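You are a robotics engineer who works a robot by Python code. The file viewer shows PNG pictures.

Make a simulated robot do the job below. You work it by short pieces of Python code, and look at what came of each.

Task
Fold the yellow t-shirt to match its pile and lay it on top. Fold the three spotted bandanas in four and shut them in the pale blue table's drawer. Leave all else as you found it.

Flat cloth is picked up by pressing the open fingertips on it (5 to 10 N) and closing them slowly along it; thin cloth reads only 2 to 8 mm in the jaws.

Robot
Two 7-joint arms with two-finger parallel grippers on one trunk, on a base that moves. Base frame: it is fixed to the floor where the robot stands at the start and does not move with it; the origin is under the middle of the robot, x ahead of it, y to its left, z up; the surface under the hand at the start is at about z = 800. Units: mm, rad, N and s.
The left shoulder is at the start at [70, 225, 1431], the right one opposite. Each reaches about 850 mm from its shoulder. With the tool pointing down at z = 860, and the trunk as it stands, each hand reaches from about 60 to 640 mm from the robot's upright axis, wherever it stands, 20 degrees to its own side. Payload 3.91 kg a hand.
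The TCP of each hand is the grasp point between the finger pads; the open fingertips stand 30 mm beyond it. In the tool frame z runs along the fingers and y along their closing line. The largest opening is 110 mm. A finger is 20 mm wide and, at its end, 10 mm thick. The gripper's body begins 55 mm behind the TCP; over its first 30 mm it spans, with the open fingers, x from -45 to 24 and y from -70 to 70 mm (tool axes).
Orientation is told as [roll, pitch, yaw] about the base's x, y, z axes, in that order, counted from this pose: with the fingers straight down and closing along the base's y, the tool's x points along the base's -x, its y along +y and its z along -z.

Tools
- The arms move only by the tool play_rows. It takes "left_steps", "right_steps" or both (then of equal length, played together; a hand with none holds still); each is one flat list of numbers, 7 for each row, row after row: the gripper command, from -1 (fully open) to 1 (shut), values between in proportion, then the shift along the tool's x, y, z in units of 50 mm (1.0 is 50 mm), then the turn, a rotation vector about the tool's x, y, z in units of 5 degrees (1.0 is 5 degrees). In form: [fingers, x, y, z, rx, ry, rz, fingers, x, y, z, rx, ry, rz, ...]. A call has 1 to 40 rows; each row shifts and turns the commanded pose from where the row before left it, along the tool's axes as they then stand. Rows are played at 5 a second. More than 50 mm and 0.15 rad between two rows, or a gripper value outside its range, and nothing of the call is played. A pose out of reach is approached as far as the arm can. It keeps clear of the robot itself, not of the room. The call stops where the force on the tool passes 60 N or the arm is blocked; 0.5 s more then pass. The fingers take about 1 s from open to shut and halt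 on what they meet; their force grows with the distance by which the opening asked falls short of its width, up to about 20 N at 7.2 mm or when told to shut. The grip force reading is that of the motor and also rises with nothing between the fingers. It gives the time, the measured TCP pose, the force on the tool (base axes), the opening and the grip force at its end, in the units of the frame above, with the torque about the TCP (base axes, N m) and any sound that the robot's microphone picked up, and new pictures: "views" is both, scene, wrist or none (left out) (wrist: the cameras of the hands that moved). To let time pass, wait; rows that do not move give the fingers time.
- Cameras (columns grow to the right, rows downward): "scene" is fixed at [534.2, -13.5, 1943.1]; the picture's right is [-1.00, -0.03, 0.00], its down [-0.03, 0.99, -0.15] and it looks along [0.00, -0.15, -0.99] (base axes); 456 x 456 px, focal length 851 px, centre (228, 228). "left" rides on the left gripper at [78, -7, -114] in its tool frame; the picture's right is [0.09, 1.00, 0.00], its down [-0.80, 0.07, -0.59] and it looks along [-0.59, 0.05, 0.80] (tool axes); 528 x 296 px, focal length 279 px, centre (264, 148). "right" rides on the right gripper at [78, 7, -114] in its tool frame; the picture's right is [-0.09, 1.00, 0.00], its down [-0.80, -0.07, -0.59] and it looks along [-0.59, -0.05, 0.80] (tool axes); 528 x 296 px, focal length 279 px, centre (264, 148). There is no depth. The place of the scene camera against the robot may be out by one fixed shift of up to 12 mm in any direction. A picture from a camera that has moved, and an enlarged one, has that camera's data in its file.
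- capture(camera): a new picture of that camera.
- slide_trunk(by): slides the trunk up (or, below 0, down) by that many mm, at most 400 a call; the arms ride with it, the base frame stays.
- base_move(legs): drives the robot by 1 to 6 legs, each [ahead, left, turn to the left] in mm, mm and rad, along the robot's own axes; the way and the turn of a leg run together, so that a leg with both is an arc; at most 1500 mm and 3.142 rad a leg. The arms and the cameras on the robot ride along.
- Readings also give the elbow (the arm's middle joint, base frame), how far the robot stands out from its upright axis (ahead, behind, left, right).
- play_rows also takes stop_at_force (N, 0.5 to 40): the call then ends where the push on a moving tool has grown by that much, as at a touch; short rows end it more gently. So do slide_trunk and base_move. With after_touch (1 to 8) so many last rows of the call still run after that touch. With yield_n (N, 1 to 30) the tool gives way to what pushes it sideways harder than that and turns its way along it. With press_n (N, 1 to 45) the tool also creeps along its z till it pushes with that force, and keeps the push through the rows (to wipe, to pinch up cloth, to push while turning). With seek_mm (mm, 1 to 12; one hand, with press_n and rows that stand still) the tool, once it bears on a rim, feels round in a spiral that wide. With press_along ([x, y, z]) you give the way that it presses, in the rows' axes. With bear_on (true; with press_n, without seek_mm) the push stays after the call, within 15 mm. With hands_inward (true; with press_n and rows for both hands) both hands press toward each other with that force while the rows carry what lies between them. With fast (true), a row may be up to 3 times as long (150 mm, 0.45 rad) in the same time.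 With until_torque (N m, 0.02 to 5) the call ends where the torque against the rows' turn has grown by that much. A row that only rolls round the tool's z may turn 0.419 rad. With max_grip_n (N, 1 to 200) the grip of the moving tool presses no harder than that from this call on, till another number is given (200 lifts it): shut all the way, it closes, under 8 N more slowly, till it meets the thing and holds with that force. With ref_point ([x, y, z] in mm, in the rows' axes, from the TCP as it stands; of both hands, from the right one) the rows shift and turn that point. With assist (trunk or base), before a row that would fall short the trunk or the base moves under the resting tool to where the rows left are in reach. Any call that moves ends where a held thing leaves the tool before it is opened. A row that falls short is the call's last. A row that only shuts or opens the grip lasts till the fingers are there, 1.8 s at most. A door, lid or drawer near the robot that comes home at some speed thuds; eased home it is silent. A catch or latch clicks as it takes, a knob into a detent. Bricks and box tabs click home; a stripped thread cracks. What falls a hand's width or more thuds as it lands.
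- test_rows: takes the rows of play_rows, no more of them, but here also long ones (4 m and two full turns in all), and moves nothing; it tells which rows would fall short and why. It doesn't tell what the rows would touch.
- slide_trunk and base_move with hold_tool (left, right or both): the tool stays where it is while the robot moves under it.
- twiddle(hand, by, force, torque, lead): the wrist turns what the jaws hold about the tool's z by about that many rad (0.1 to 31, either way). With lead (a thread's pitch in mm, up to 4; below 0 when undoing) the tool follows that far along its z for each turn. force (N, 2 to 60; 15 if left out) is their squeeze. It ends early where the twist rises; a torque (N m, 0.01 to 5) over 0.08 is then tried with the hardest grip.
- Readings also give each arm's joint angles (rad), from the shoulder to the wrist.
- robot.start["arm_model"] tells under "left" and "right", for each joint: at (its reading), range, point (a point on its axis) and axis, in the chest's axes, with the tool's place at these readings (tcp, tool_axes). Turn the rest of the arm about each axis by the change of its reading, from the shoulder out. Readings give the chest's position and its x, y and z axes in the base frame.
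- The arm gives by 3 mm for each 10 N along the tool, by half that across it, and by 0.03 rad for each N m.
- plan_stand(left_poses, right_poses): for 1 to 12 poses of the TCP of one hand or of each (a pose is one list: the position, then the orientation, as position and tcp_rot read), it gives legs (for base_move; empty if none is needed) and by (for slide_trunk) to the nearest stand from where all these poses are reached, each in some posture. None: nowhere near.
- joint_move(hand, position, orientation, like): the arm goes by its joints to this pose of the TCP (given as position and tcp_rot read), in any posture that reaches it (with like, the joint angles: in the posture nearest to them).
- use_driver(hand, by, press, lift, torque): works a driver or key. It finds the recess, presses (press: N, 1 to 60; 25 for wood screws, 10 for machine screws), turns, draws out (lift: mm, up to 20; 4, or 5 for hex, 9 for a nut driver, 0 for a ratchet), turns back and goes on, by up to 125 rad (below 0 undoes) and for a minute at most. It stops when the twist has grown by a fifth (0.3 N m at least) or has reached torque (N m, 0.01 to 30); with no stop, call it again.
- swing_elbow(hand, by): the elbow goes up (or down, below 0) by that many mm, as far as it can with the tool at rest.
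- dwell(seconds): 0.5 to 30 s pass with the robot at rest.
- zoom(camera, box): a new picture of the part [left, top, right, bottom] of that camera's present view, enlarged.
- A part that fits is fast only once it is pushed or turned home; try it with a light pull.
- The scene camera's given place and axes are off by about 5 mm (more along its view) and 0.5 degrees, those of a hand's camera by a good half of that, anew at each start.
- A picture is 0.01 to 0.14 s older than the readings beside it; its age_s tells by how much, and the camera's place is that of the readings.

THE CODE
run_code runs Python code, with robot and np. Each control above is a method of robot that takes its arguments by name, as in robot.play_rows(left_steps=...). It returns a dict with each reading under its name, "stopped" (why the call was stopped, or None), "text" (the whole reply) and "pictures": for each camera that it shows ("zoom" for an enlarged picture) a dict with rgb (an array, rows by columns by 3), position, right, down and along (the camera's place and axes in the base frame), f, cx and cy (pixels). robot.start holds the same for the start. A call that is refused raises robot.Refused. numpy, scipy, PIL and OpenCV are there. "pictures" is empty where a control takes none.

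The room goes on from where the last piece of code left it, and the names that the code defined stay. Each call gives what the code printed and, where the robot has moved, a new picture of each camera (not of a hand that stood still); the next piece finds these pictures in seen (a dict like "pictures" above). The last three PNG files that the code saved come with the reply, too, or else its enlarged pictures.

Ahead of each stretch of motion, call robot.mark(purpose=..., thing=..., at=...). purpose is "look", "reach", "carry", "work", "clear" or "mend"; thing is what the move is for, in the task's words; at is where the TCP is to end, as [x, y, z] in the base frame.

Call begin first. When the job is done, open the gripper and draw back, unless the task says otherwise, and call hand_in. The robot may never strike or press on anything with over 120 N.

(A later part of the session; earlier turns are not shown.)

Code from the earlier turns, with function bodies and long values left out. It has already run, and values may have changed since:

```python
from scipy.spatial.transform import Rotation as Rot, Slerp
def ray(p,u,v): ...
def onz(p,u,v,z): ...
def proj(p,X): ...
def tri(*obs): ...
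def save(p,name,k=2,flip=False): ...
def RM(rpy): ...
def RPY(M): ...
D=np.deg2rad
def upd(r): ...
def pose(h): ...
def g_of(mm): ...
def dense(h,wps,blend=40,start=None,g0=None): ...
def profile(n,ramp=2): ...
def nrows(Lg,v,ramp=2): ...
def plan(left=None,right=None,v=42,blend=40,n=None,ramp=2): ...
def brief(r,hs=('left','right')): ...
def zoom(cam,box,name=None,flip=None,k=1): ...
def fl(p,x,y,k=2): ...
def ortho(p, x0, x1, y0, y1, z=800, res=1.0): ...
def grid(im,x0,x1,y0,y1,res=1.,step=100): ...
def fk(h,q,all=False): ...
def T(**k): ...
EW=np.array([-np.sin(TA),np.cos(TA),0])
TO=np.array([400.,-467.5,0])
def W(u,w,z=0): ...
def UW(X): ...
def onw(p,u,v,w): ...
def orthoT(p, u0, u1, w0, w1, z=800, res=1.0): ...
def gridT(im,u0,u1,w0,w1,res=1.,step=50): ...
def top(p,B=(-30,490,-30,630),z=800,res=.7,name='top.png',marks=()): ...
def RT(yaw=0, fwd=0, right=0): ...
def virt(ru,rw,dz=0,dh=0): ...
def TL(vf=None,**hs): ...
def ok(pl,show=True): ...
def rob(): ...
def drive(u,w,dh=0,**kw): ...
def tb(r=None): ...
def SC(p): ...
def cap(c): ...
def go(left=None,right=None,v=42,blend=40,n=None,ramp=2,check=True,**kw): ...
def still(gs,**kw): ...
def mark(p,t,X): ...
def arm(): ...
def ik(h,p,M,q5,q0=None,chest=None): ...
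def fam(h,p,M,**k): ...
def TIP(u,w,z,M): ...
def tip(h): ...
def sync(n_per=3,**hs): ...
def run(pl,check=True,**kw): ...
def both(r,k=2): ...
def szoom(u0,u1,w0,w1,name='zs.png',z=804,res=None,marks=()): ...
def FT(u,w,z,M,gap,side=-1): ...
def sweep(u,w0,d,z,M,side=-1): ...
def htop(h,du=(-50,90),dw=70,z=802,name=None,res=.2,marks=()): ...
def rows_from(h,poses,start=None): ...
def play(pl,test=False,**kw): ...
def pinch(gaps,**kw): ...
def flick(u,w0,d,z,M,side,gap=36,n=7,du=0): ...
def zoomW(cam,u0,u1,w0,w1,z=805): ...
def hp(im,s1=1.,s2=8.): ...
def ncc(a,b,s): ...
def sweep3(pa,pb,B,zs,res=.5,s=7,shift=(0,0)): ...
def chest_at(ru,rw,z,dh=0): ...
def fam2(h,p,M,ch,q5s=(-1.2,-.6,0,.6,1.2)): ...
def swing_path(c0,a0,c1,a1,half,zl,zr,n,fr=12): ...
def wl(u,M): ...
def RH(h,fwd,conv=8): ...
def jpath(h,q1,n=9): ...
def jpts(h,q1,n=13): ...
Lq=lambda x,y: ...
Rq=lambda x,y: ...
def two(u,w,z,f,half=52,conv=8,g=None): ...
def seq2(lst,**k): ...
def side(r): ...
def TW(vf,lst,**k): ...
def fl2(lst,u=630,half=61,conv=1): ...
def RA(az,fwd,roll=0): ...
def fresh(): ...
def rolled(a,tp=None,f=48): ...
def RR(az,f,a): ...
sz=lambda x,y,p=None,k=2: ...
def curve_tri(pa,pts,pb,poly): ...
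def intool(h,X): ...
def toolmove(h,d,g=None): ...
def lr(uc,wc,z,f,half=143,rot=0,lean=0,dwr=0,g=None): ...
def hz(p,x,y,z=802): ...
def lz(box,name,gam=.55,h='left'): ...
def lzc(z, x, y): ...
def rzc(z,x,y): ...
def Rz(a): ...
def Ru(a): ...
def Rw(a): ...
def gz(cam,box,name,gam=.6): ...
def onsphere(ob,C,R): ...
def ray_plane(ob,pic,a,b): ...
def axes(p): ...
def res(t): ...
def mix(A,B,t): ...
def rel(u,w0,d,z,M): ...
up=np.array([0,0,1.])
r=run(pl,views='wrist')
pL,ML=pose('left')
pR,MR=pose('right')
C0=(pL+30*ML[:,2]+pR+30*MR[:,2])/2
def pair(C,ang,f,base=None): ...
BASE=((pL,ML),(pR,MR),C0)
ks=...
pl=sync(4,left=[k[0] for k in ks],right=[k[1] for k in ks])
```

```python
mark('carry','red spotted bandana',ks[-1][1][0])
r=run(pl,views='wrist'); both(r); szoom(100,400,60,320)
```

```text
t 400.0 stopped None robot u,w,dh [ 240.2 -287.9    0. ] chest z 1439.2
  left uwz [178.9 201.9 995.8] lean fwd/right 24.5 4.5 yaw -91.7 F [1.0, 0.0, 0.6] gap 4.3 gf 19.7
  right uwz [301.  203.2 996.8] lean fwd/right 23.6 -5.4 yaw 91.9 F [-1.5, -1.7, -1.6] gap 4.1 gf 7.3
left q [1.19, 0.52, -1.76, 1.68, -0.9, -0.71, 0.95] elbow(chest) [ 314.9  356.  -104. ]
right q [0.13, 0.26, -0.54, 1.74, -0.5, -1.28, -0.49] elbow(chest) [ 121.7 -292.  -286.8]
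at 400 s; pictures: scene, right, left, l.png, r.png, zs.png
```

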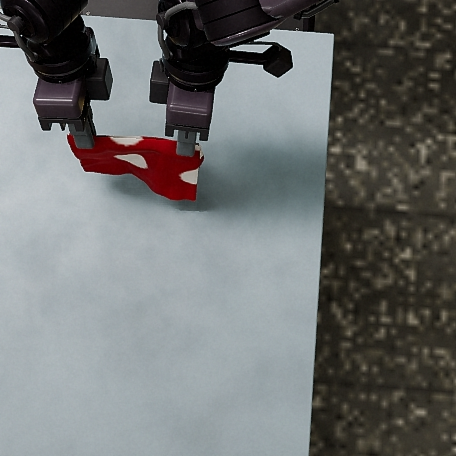

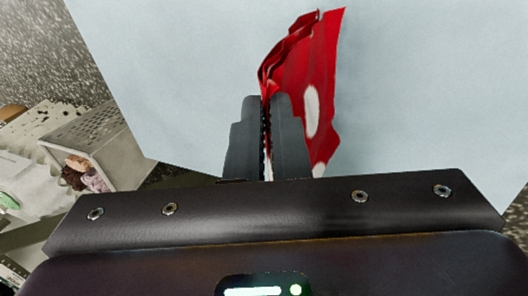

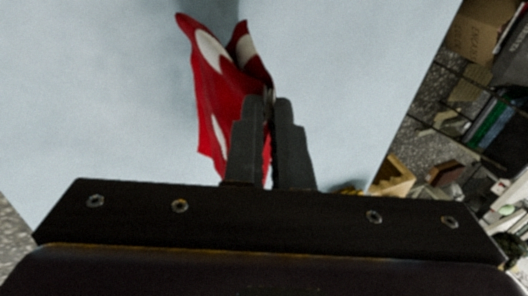

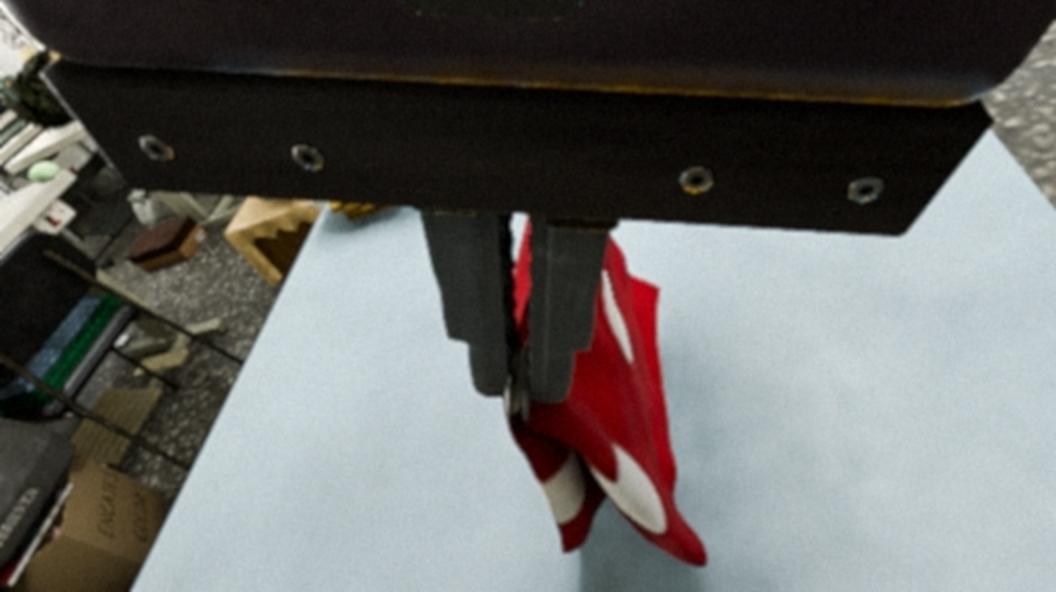

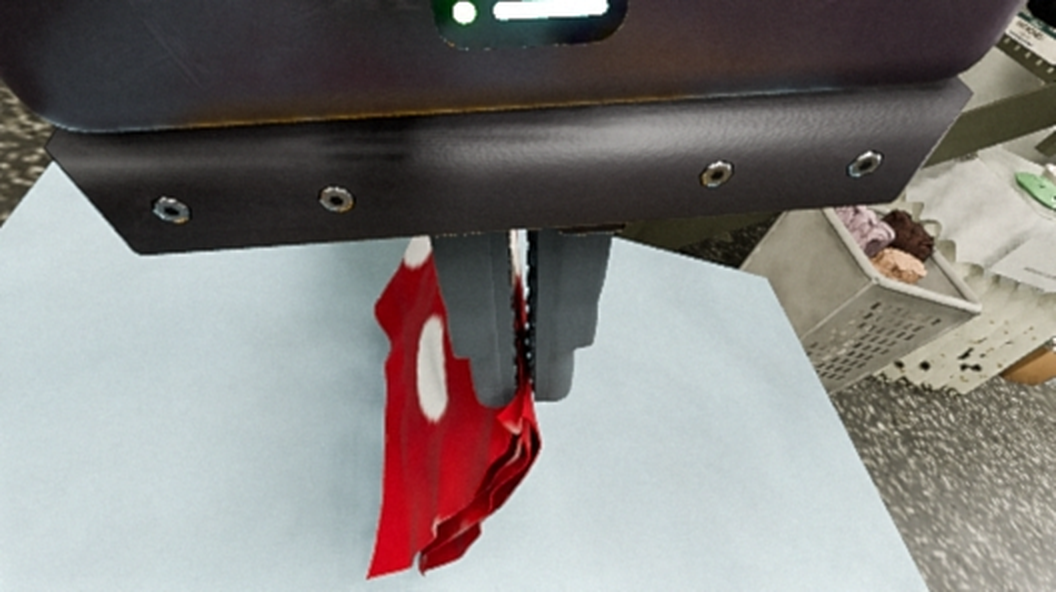

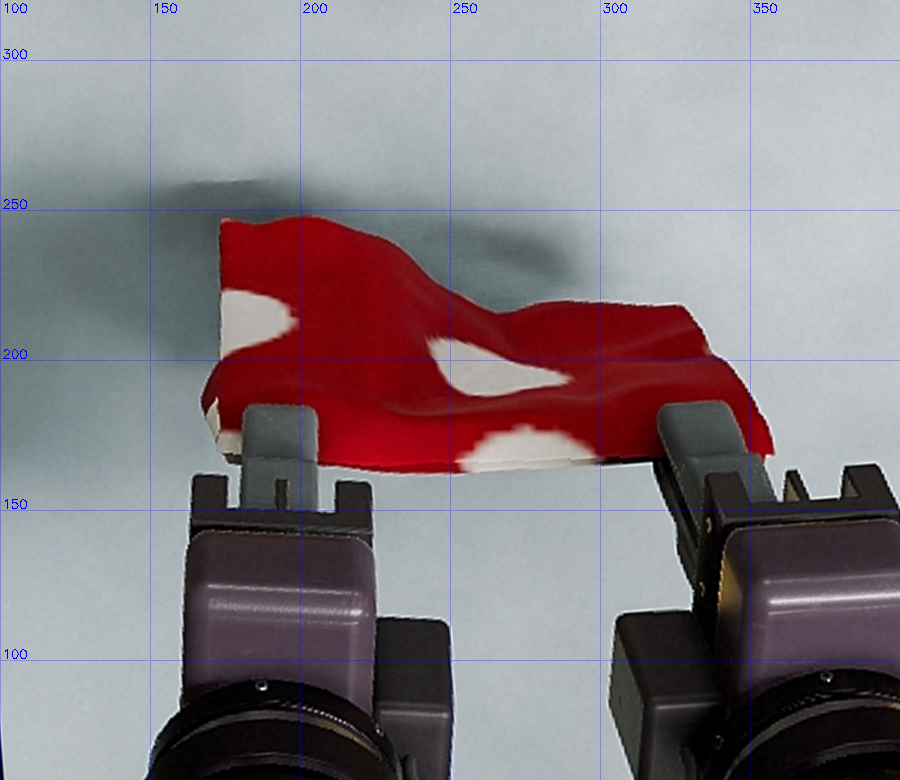

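```python
mark('carry','red spotted bandana',W(615,-45,830))
drive(555,-425)
pL,ML=pose('left'); pR,MR=pose('right'); C0=(pL+30*ML[:,2]+pR+30*MR[:,2])/2; print(UW(C0))
BASE=((pL,ML),(pR,MR),C0)
ks=[pair(W(555,168,972),0,2,BASE),pair(W(555,150,930),0,4,BASE),pair(W(555,80,866),0,12,BASE),pair(W(555,15,828),0,22,BASE),pair(W(555,-24,814),0,30,BASE)]
vf=virt(*rob()[:2],dz=-50)
pl=sync(3.4,left=[k[0] for k in ks],right=[k[1] for k in ks]); ok(pl)
```

```text
t 402.9 stopped None robot u,w,dh [ 551.1 -423.7   -0.1] chest z 1439.2
  left uwz [493.8  66.1 995.2] lean fwd/right 24.5 4.8 yaw -91.9 F [0.5, -1.3, 0.2] gap 4.3 gf 20.6
  right uwz [616.   66.6 996.6] lean fwd/right 23.7 -5.2 yaw 91.7 F [0.4, -0.7, -0.6] gap 4.1 gf 6.8
[554.8  78.5 968.6]
    19 rows: every row is in reach
at 403 s; pictures: scene, right, left
```

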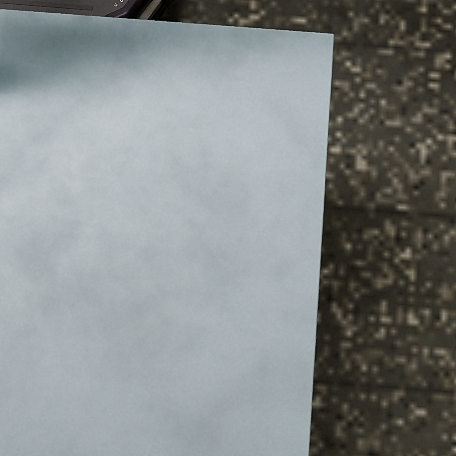

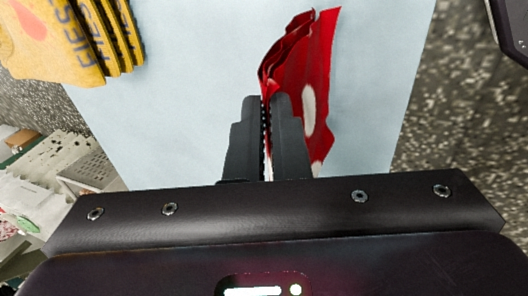

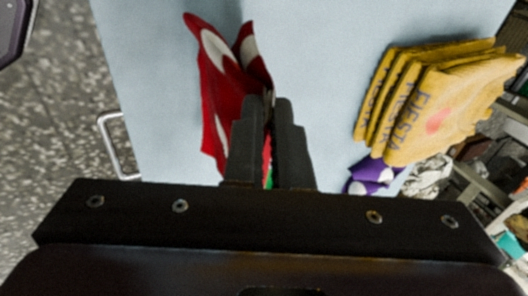

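```python
ks=[pair(W(555,150,975),0,3,BASE),pair(W(555,192,962),0,6,BASE),pair(W(555,168,940),0,7,BASE),pair(W(555,110,908),0,11,BASE),pair(W(555,56,862),0,17,BASE),pair(W(555,10,828),0,24,BASE),pair(W(555,-24,814),0,30,BASE)]
pl=sync(2.6,left=[k[0] for k in ks],right=[k[1] for k in ks]); r=run(pl,views='wrist'); both(r)
top(cap('right'),B=(430,690,-70,170),z=804,res=.3,name='z1.png')
```

```text
t 408.4 stopped None robot u,w,dh [ 551.5 -423.8   -0.1] chest z 1439.6
  left uwz [496.1 -48.8 832.1] lean fwd/right 54.3 7.4 yaw -93.8 F [0.9, -0.8, -0.6] gap 4.3 gf 19.9
  right uwz [618.2 -49.3 832.5] lean fwd/right 53.8 -8.5 yaw 93.9 F [-2.7, 2.1, -1.0] gap 4.1 gf 7.3
left q [0.8, 0.18, -2.56, 1.28, 0.78, -1.15, 0.26] elbow(chest) [ 268.4  267.4 -218. ]
right q [0.12, 0.38, -1.48, 1.27, 0.89, -0.46, -0.71] elbow(chest) [ 102.7 -318.3 -283.3]
at 408 s; pictures: scene, right, left, l.png, r.png, z1.png
```

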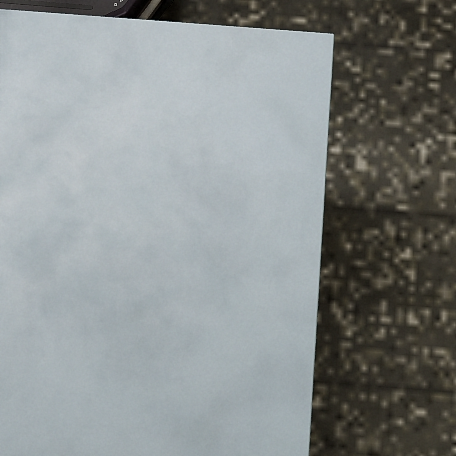

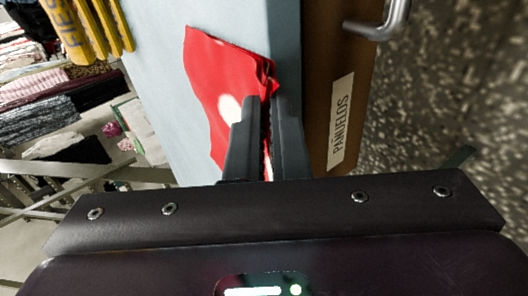

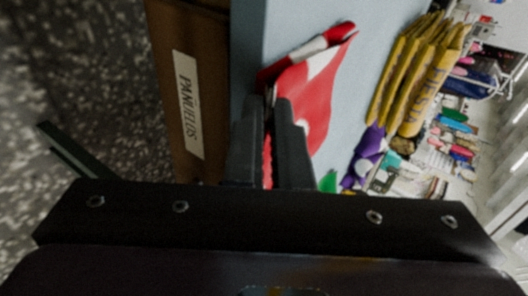

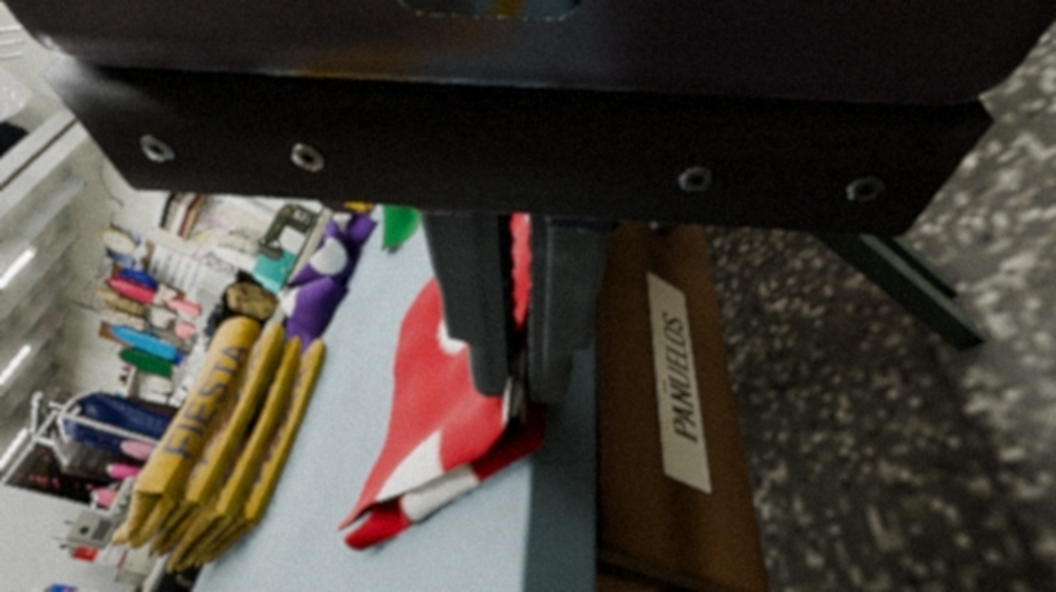

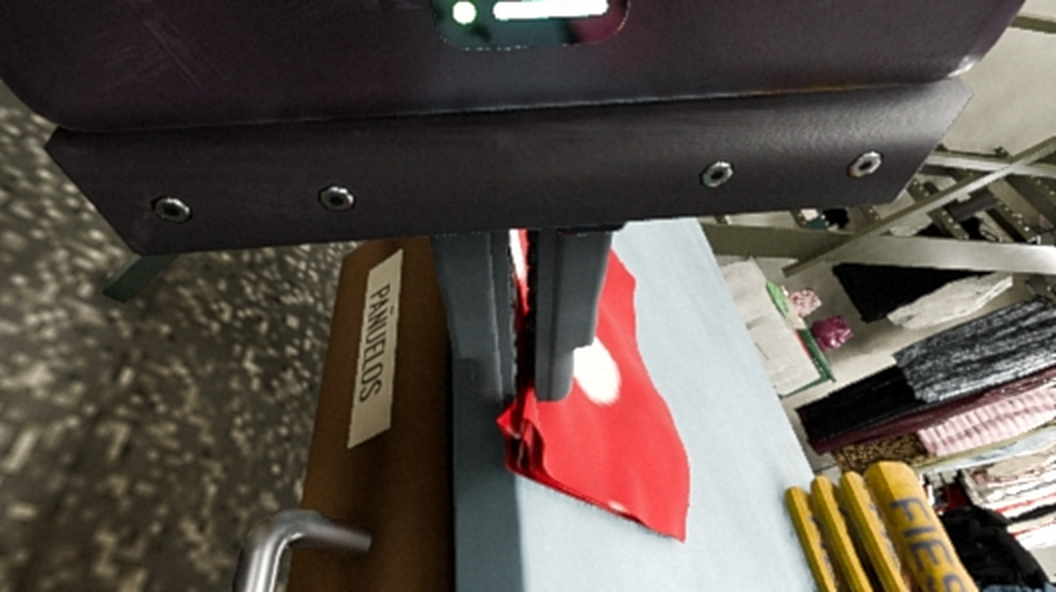

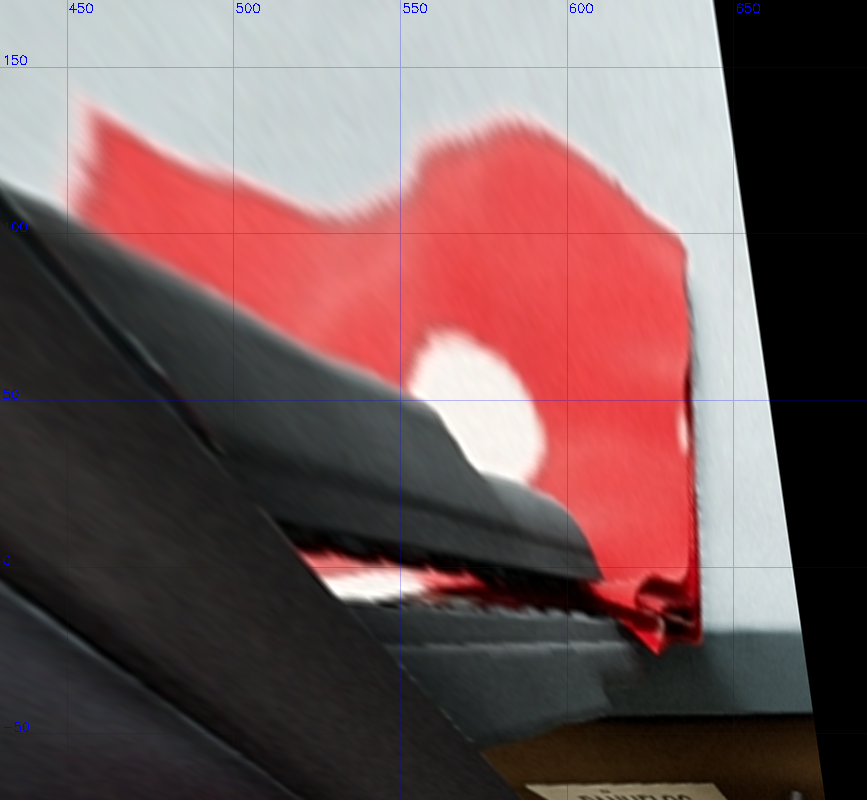

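```python
lz([245,5,375,105],'z1.png',.7,'left'); lz([170,10,295,120],'z2.png',.9,'right');
```

```text
at 408 s; pictures: z1.png, z2.png
```

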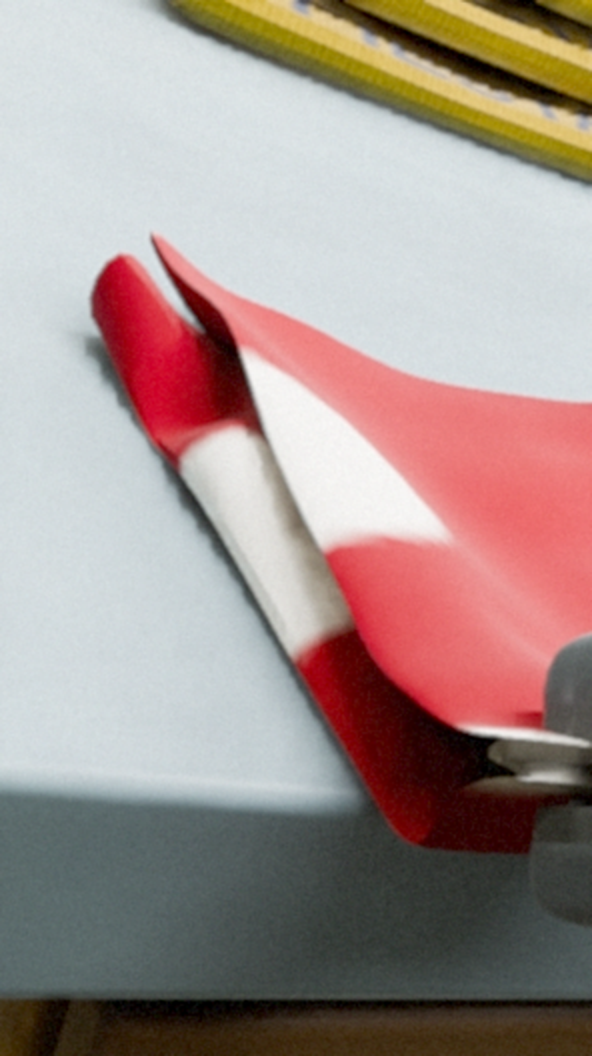

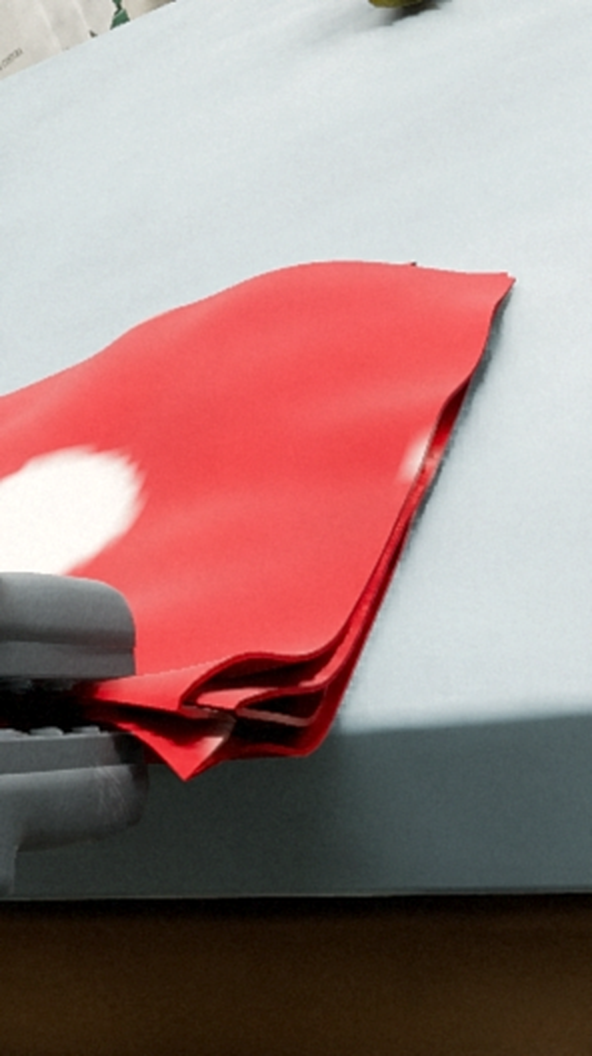

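```python
pL,ML=pose('left'); pR,MR=pose('right'); g=g_of(22)
mark('clear','red spotted bandana',W(680,60,960))
pl={'left':[(pL,ML,g)]*4,'right':[(pR,MR,g)]*4}
f=plan(left=[(pL-34*EW+up*2,ML,g),TIP(470,-62,880,RT(-90,36))+(g,),TIP(470,20,905,RT(-90,14))+(g,)],right=[(pR-34*EW+up*2,MR,g),TIP(650,-62,880,RT(90,36))+(g,),TIP(655,60,915,RT(110,10))+(g,)],v=32,blend=20)
for h in pl: pl[h]+=[(a,b,g) for a,b,_ in f[h]]
r=run(pl,views='wrist'); both(r)
top(cap('left'),B=(440,680,-70,170),z=804,res=.3,name='z1.png')
```

```text
t 413.2 stopped None robot u,w,dh [ 551.5 -423.8   -0.1] chest z 1439.9
  left uwz [469.4  11.6 933.9] lean fwd/right 14.3 0.2 yaw -89.8 F [0.4, -0.4, -0.1] gap 22.3 gf 0.2
  right uwz [655.   54.8 944.6] lean fwd/right 9.9 0.1 yaw 109.6 F [-0.6, -0.8, -2.3] gap 22.1 gf 0.1
left q [0.26, 0.39, -0.73, 1.61, -0.94, -1.2, 0.11] elbow(chest) [ 153.5  327.9 -268.3]
right q [0.13, 0.12, -0.35, 1.52, -0.64, -1.41, -0.93] elbow(chest) [ 125.5 -253.5 -292.6]
at 413 s; pictures: scene, right, left, l.png, r.png, z1.png
```

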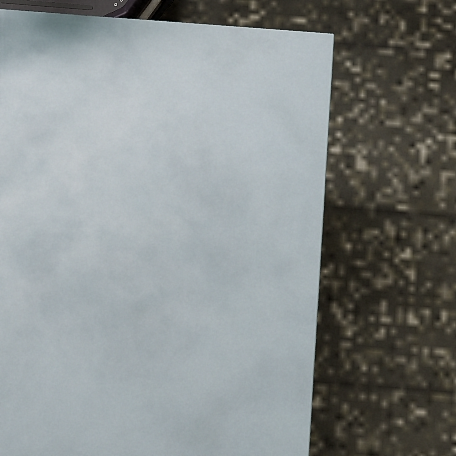

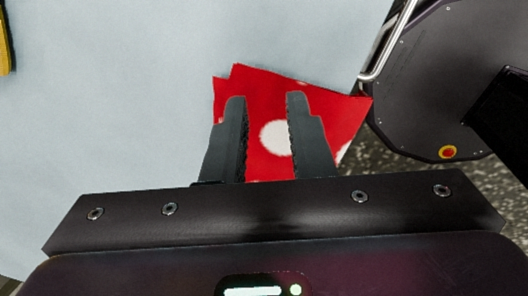

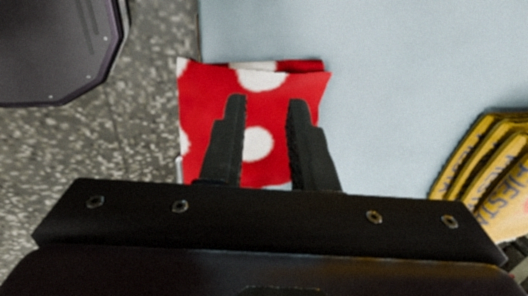

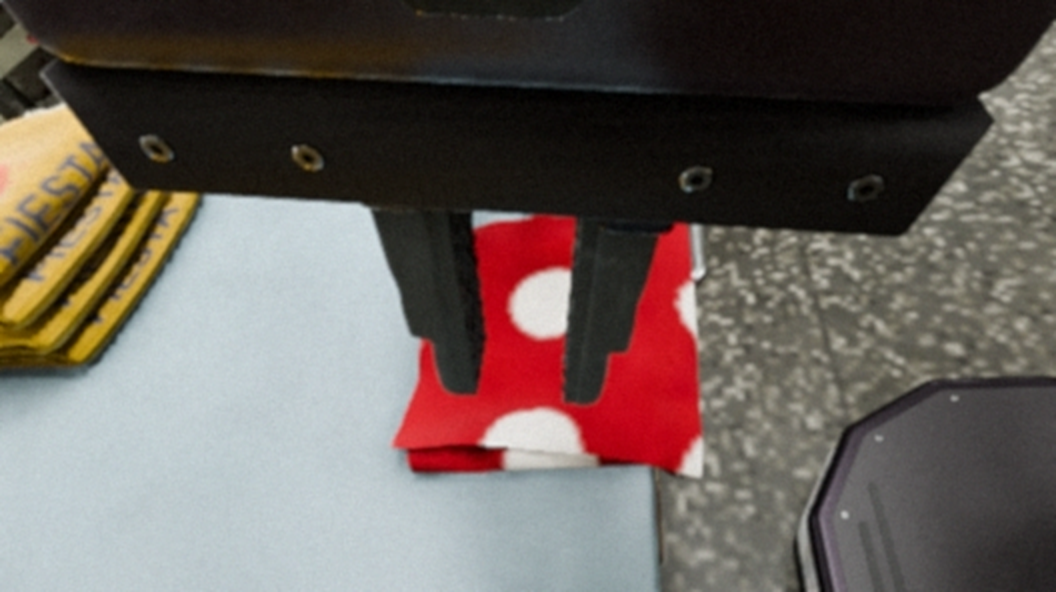

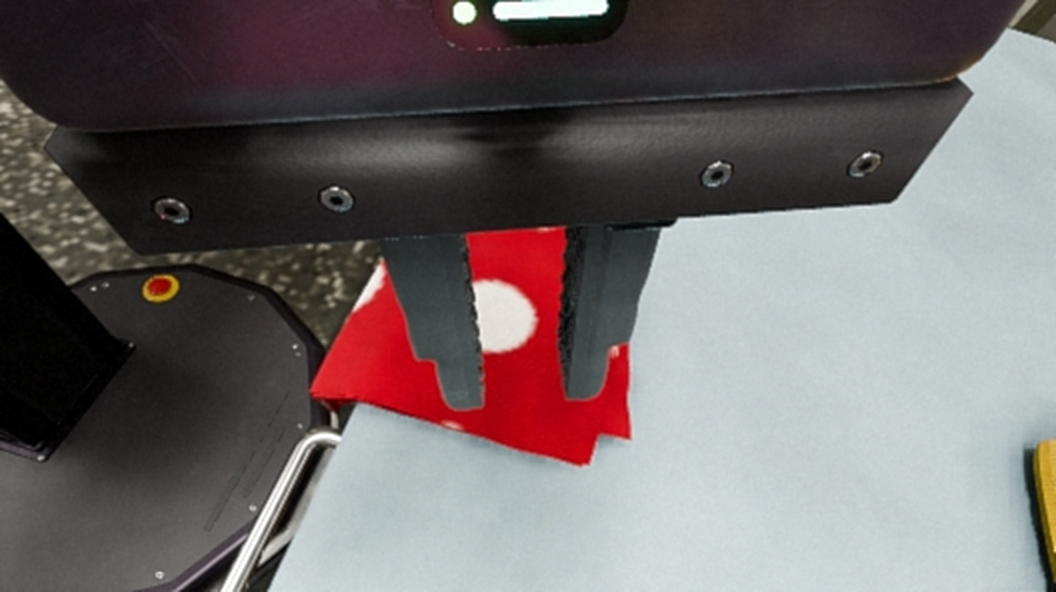

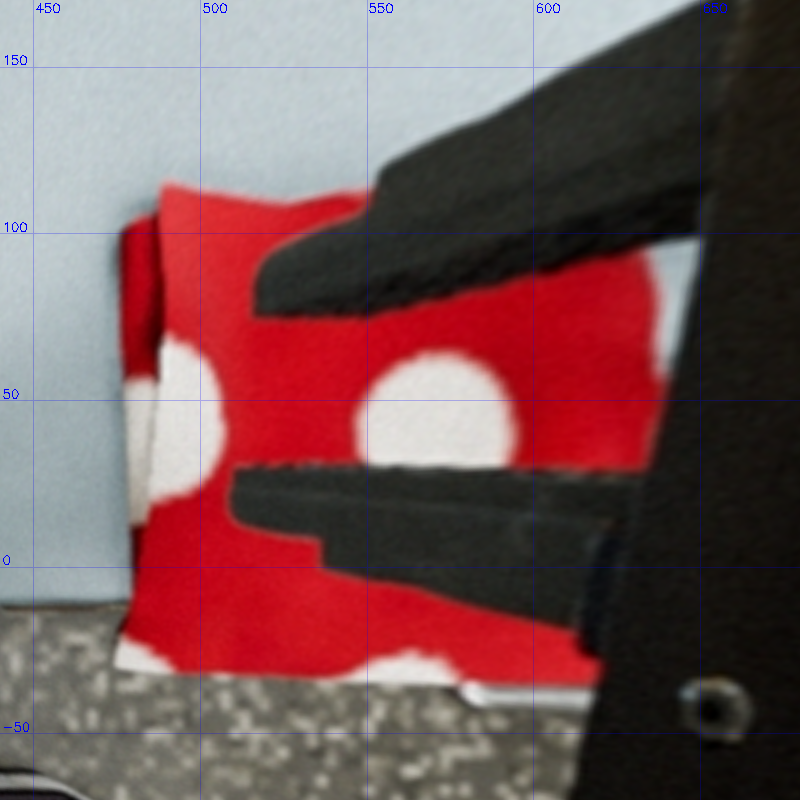

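```python
z=zoom('right',[190,40,390,190]); top(z,B=(530,680,-60,140),z=805,res=.22,name='z1.png')
gz('right',[195,50,275,130],'z2.png',.9);
```

```text
at 413 s; pictures: z1.png, z2.png
```

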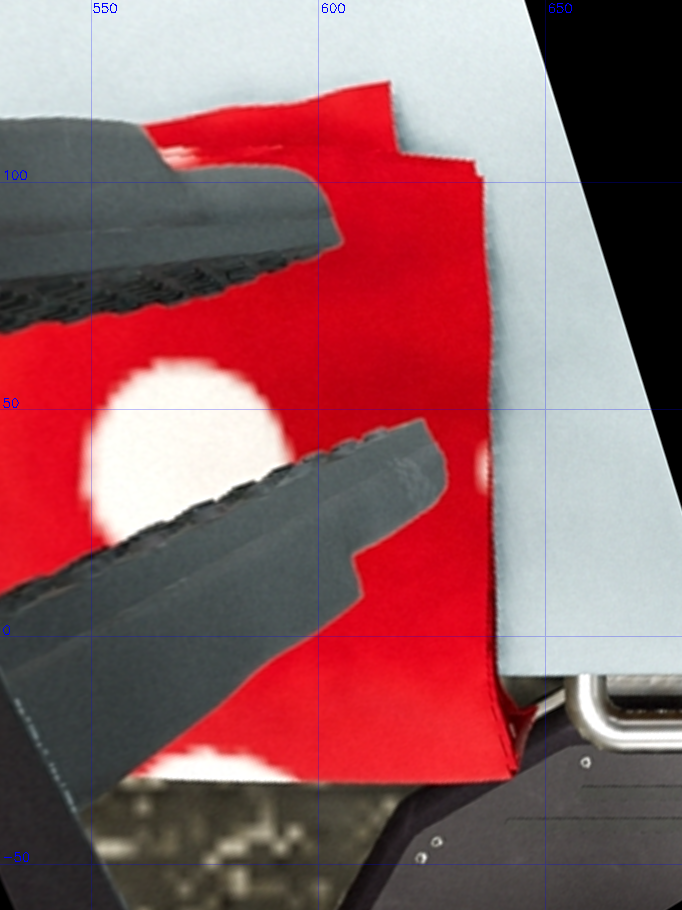

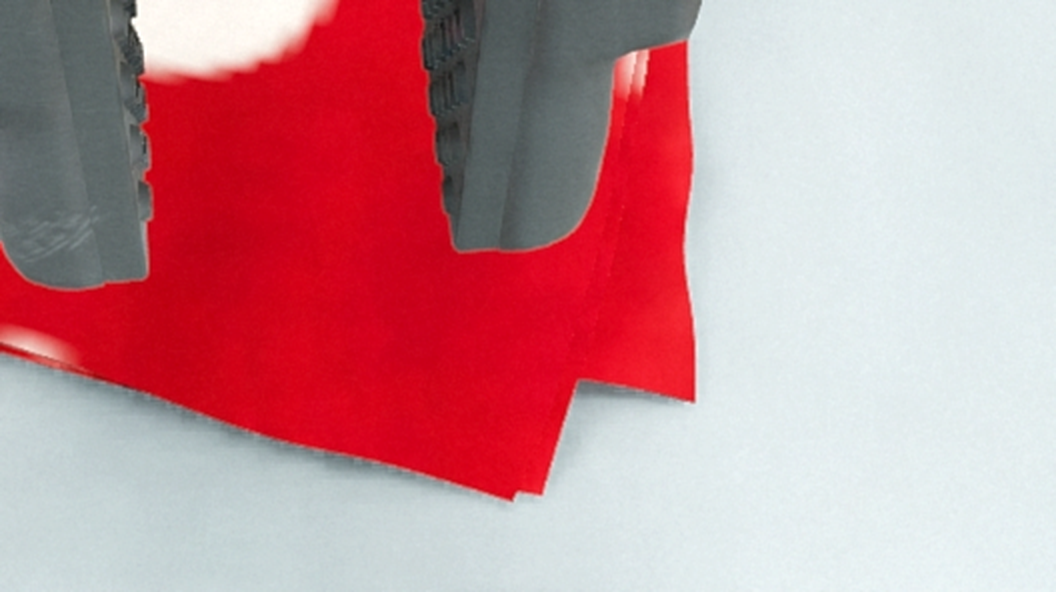

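```python
ru,rw,_=rob(); du,dw=655-ru,-130-rw
mark('reach','purple spotted bandana',W(900,380,1030))
L=[TIP(610-du,300-dw,1020,RT(-90,26,6))+(g_of(24),)]; R=[TIP(900-du,380-dw,1000,RT(90,18))+(g_of(36),)]
pl=plan(left=L,right=R,v=40); r=run(pl)
drive(655,-130)
pr=cap('right'); pl_=cap('left'); save(pr,'r.png',2,True); save(pl_,'l.png',2,True)
top(pr,B=(700,1020,280,600),z=815,res=.36,name='z1.png')
```

```text
t 415.0 stopped None robot u,w,dh [ 551.5 -423.8   -0.1] chest z 1439.9
  left uwz [ 503.7   -6.1 1046.9] lean fwd/right 25.7 6.6 yaw -92.5 F [0.8, 0.3, -0.1] gap 22.3 gf 0.1
  right uwz [ 797.2   76.7 1027.5] lean fwd/right 18.0 -0.1 yaw 89.9 F [-2.5, 2.2, -1.1] gap 36.0 gf 0.0
left q [0.14, 0.36, -0.6, 2.0, -1.09, -1.36, 0.2] elbow(chest) [ 122.9  320.7 -278.6]
right q [0.04, -0.01, 0.2, 1.79, -0.77, -1.5, -1.0] elbow(chest) [  98.2 -226.5 -298.6]
t 417.5 stopped None robot u,w,dh [ 659.2 -131.8   -0.3] chest z 1439.9
  left uwz [ 606.9  283.9 1047.2] lean fwd/right 25.8 6.5 yaw -92.6 F [1.1, -0.8, -0.1] gap 22.3 gf 0.1
  right uwz [ 900.6  366.3 1028.6] lean fwd/right 18.0 -0.1 yaw 89.9 F [-1.3, -0.1, -1.7] gap 36.0 gf 0.0
at 418 s; pictures: scene, right, left, r.png, l.png, z1.png
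```

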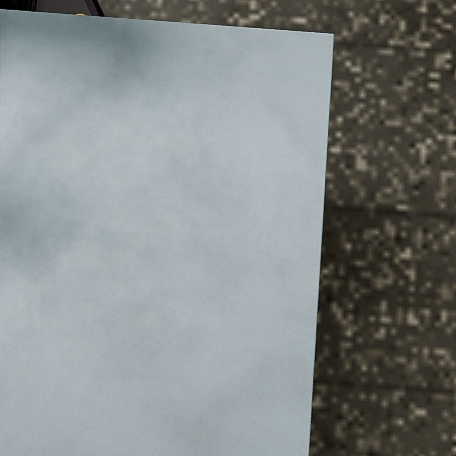

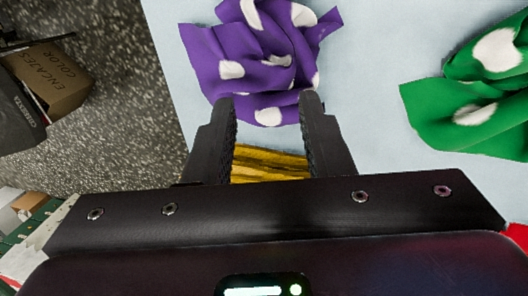

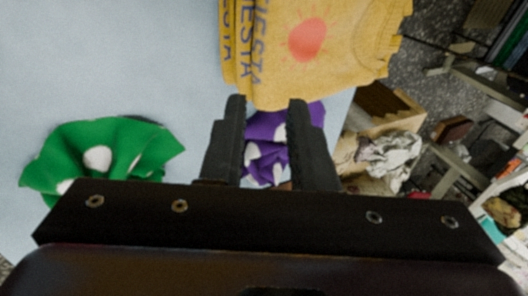

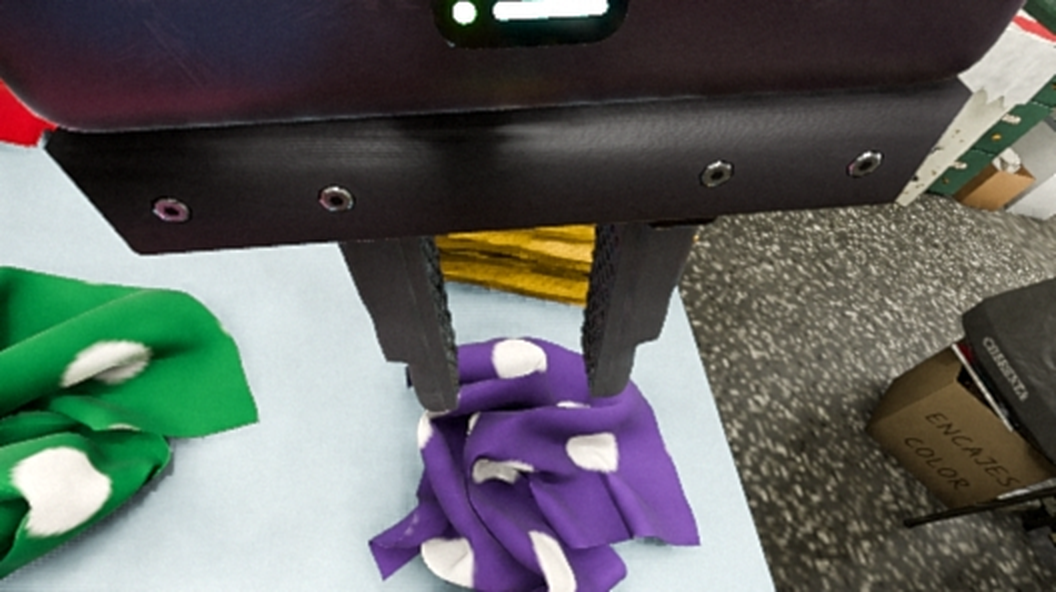

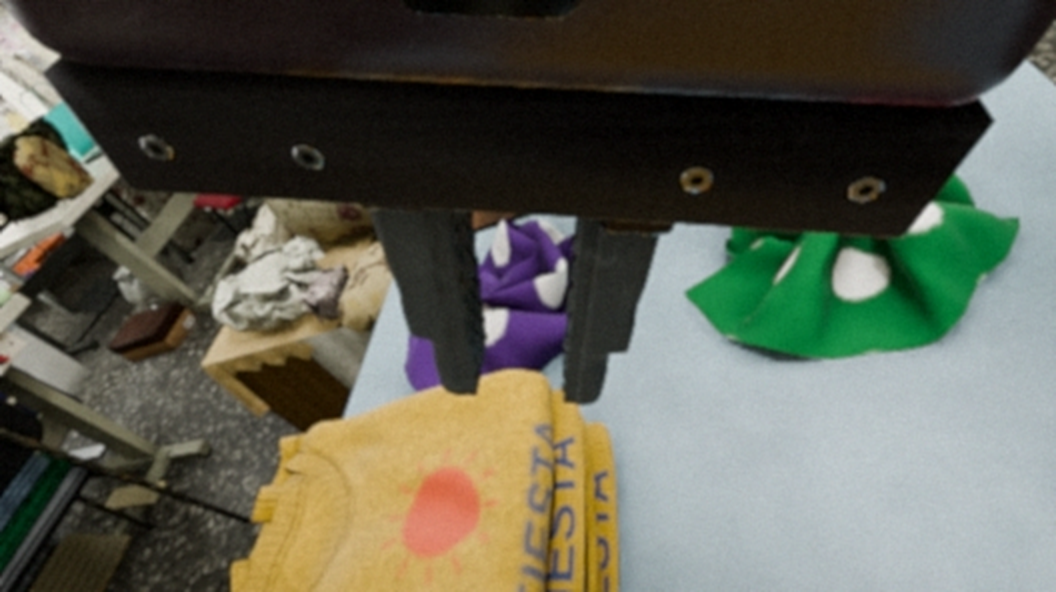

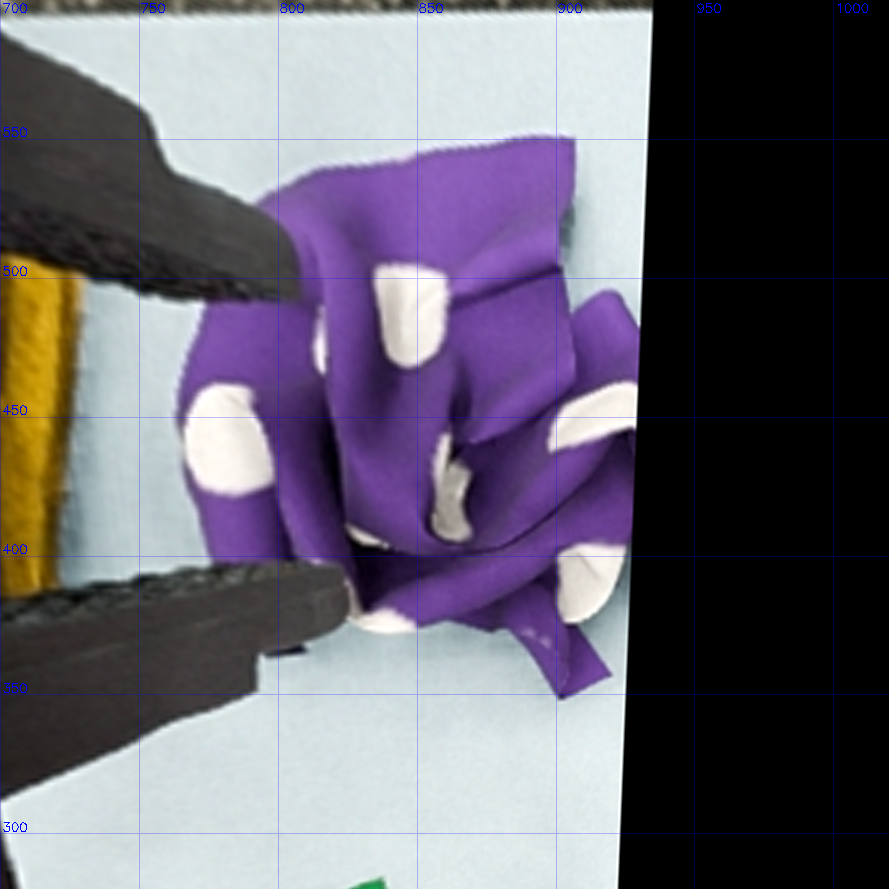

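```python
zr=gz('right',[295,0,365,60],'z1.png',.8); zr_b=gz('right',[165,0,365,135],'z2.png',.8)
```

```text
at 418 s; pictures: z1.png, z2.png
```

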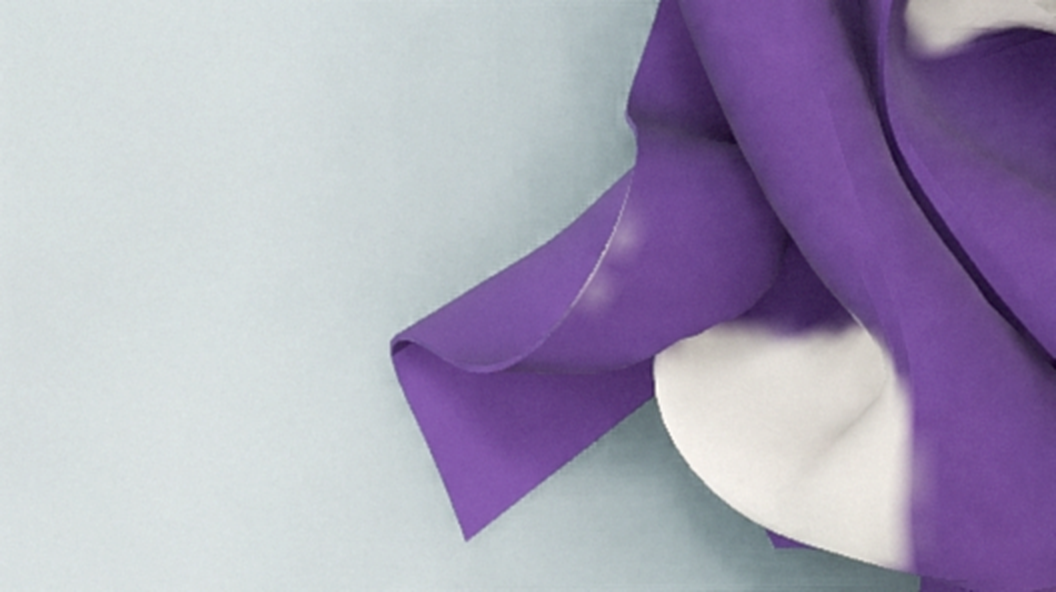

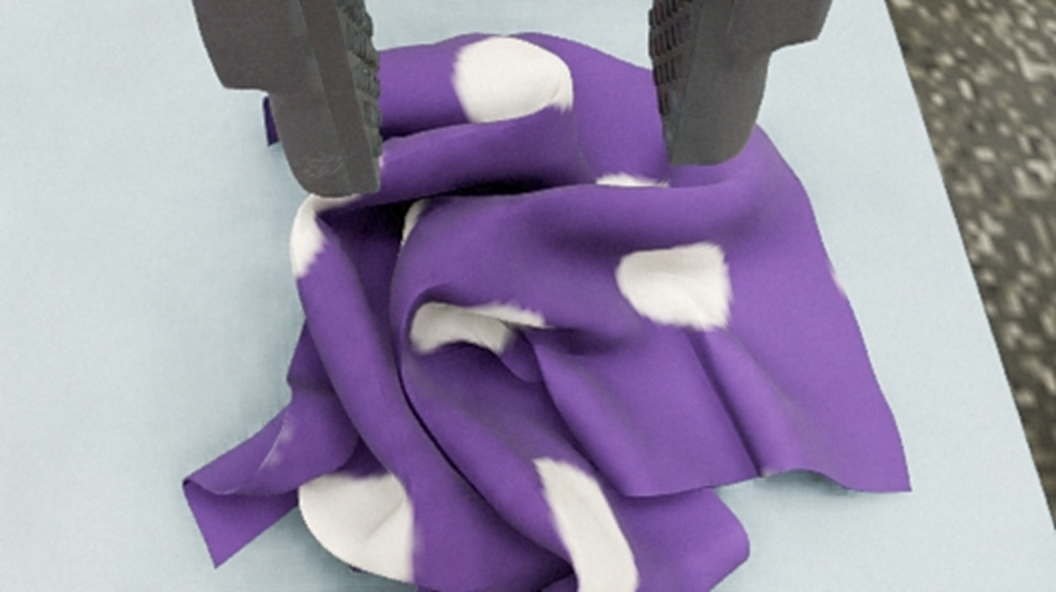

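```python
Xc=UW(onz(*fl(zr_b,911,491),802.5)); print('corner',Xc, UW(onz(*fl(zr_b,845,489),803)), UW(onz(*fl(zr_b,880,380),803)))
mark('reach','purple spotted bandana',W(897,545,833))
drive(652,-68)
MP=RT(45,0,0)
vf=virt(*rob()[:2],dz=-95)
TL(vf,right=[TIP(897,548,802,MP)])
tl=tip('left')
pl=plan(right=[TIP(897,546,965,MP)+(g_of(38),)],left=[TIP(tl[0]-30,tl[1]-60,1075,RT(-90,36,6))],v=38); r=run(pl)
upd(robot.slide_trunk(by=-95)); tb(); arm()
pr=cap('right'); save(pr,'r.png',2,True)
top(pr,B=(830,970,480,620),z=803,res=.16,name='z1.png')
```

```text
corner [904.4 559.1 802.5] [903.5 536.5 803. ] [872.  557.9 803. ]
t 419.2 stopped None robot u,w,dh [651. -67.   0.] chest z 1439.9
  left uwz [ 598.4  351.1 1046.1] lean fwd/right 25.7 6.4 yaw -92.3 F [0.9, 0.1, 0.5] gap 22.3 gf 0.0
  right uwz [ 891.8  434.7 1026.8] lean fwd/right 17.9 -0.2 yaw 90.1 F [-1.0, 0.1, -0.3] gap 36.0 gf 0.0
    every row is in reach
t 422.5 stopped None robot u,w,dh [651.  -67.2   0. ] chest z 1439.9
  left uwz [ 568.8  285.2 1099.2] lean fwd/right 36.1 7.2 yaw -93.5 F [0.4, -0.9, 1.3] gap 22.3 gf 0.1
  right uwz [896.7 544.8 996. ] lean fwd/right 0.2 -0.0 yaw 45.0 F [-1.5, 0.8, -0.4] gap 38.9 gf 0.0
left q [0.26, 0.78, -0.93, 2.38, -0.88, -1.38, 0.44] elbow(chest) [ 134.9  423.6 -213.4]
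right q [0.57, 0.04, 0.07, 1.03, -0.29, -1.59, -0.58] elbow(chest) [ 244.8 -238.7 -240. ]
t 424.2 stopped None robot u,w,dh [651.  -67.2   0. ] chest z 1345.2
  left uwz [ 568.6  284.4 1004.9] lean fwd/right 36.1 7.2 yaw -93.4 F [1.1, -1.5, 0.7] gap 22.3 gf 0.0
  right uwz [896.4 544.3 901.3] lean fwd/right 0.2 -0.1 yaw 45.0 F [0.2, 0.5, 0.5] gap 38.9 gf 0.1
left q [0.26, 0.78, -0.92, 2.38, -0.87, -1.38, 0.42] elbow(chest) [ 134.9  424.5 -213.7]
right q [0.57, 0.04, 0.07, 1.02, -0.29, -1.59, -0.58] elbow(chest) [ 245.8 -238.7 -240.5]
at 424 s; pictures: scene, right, left, r.png, z1.png
```

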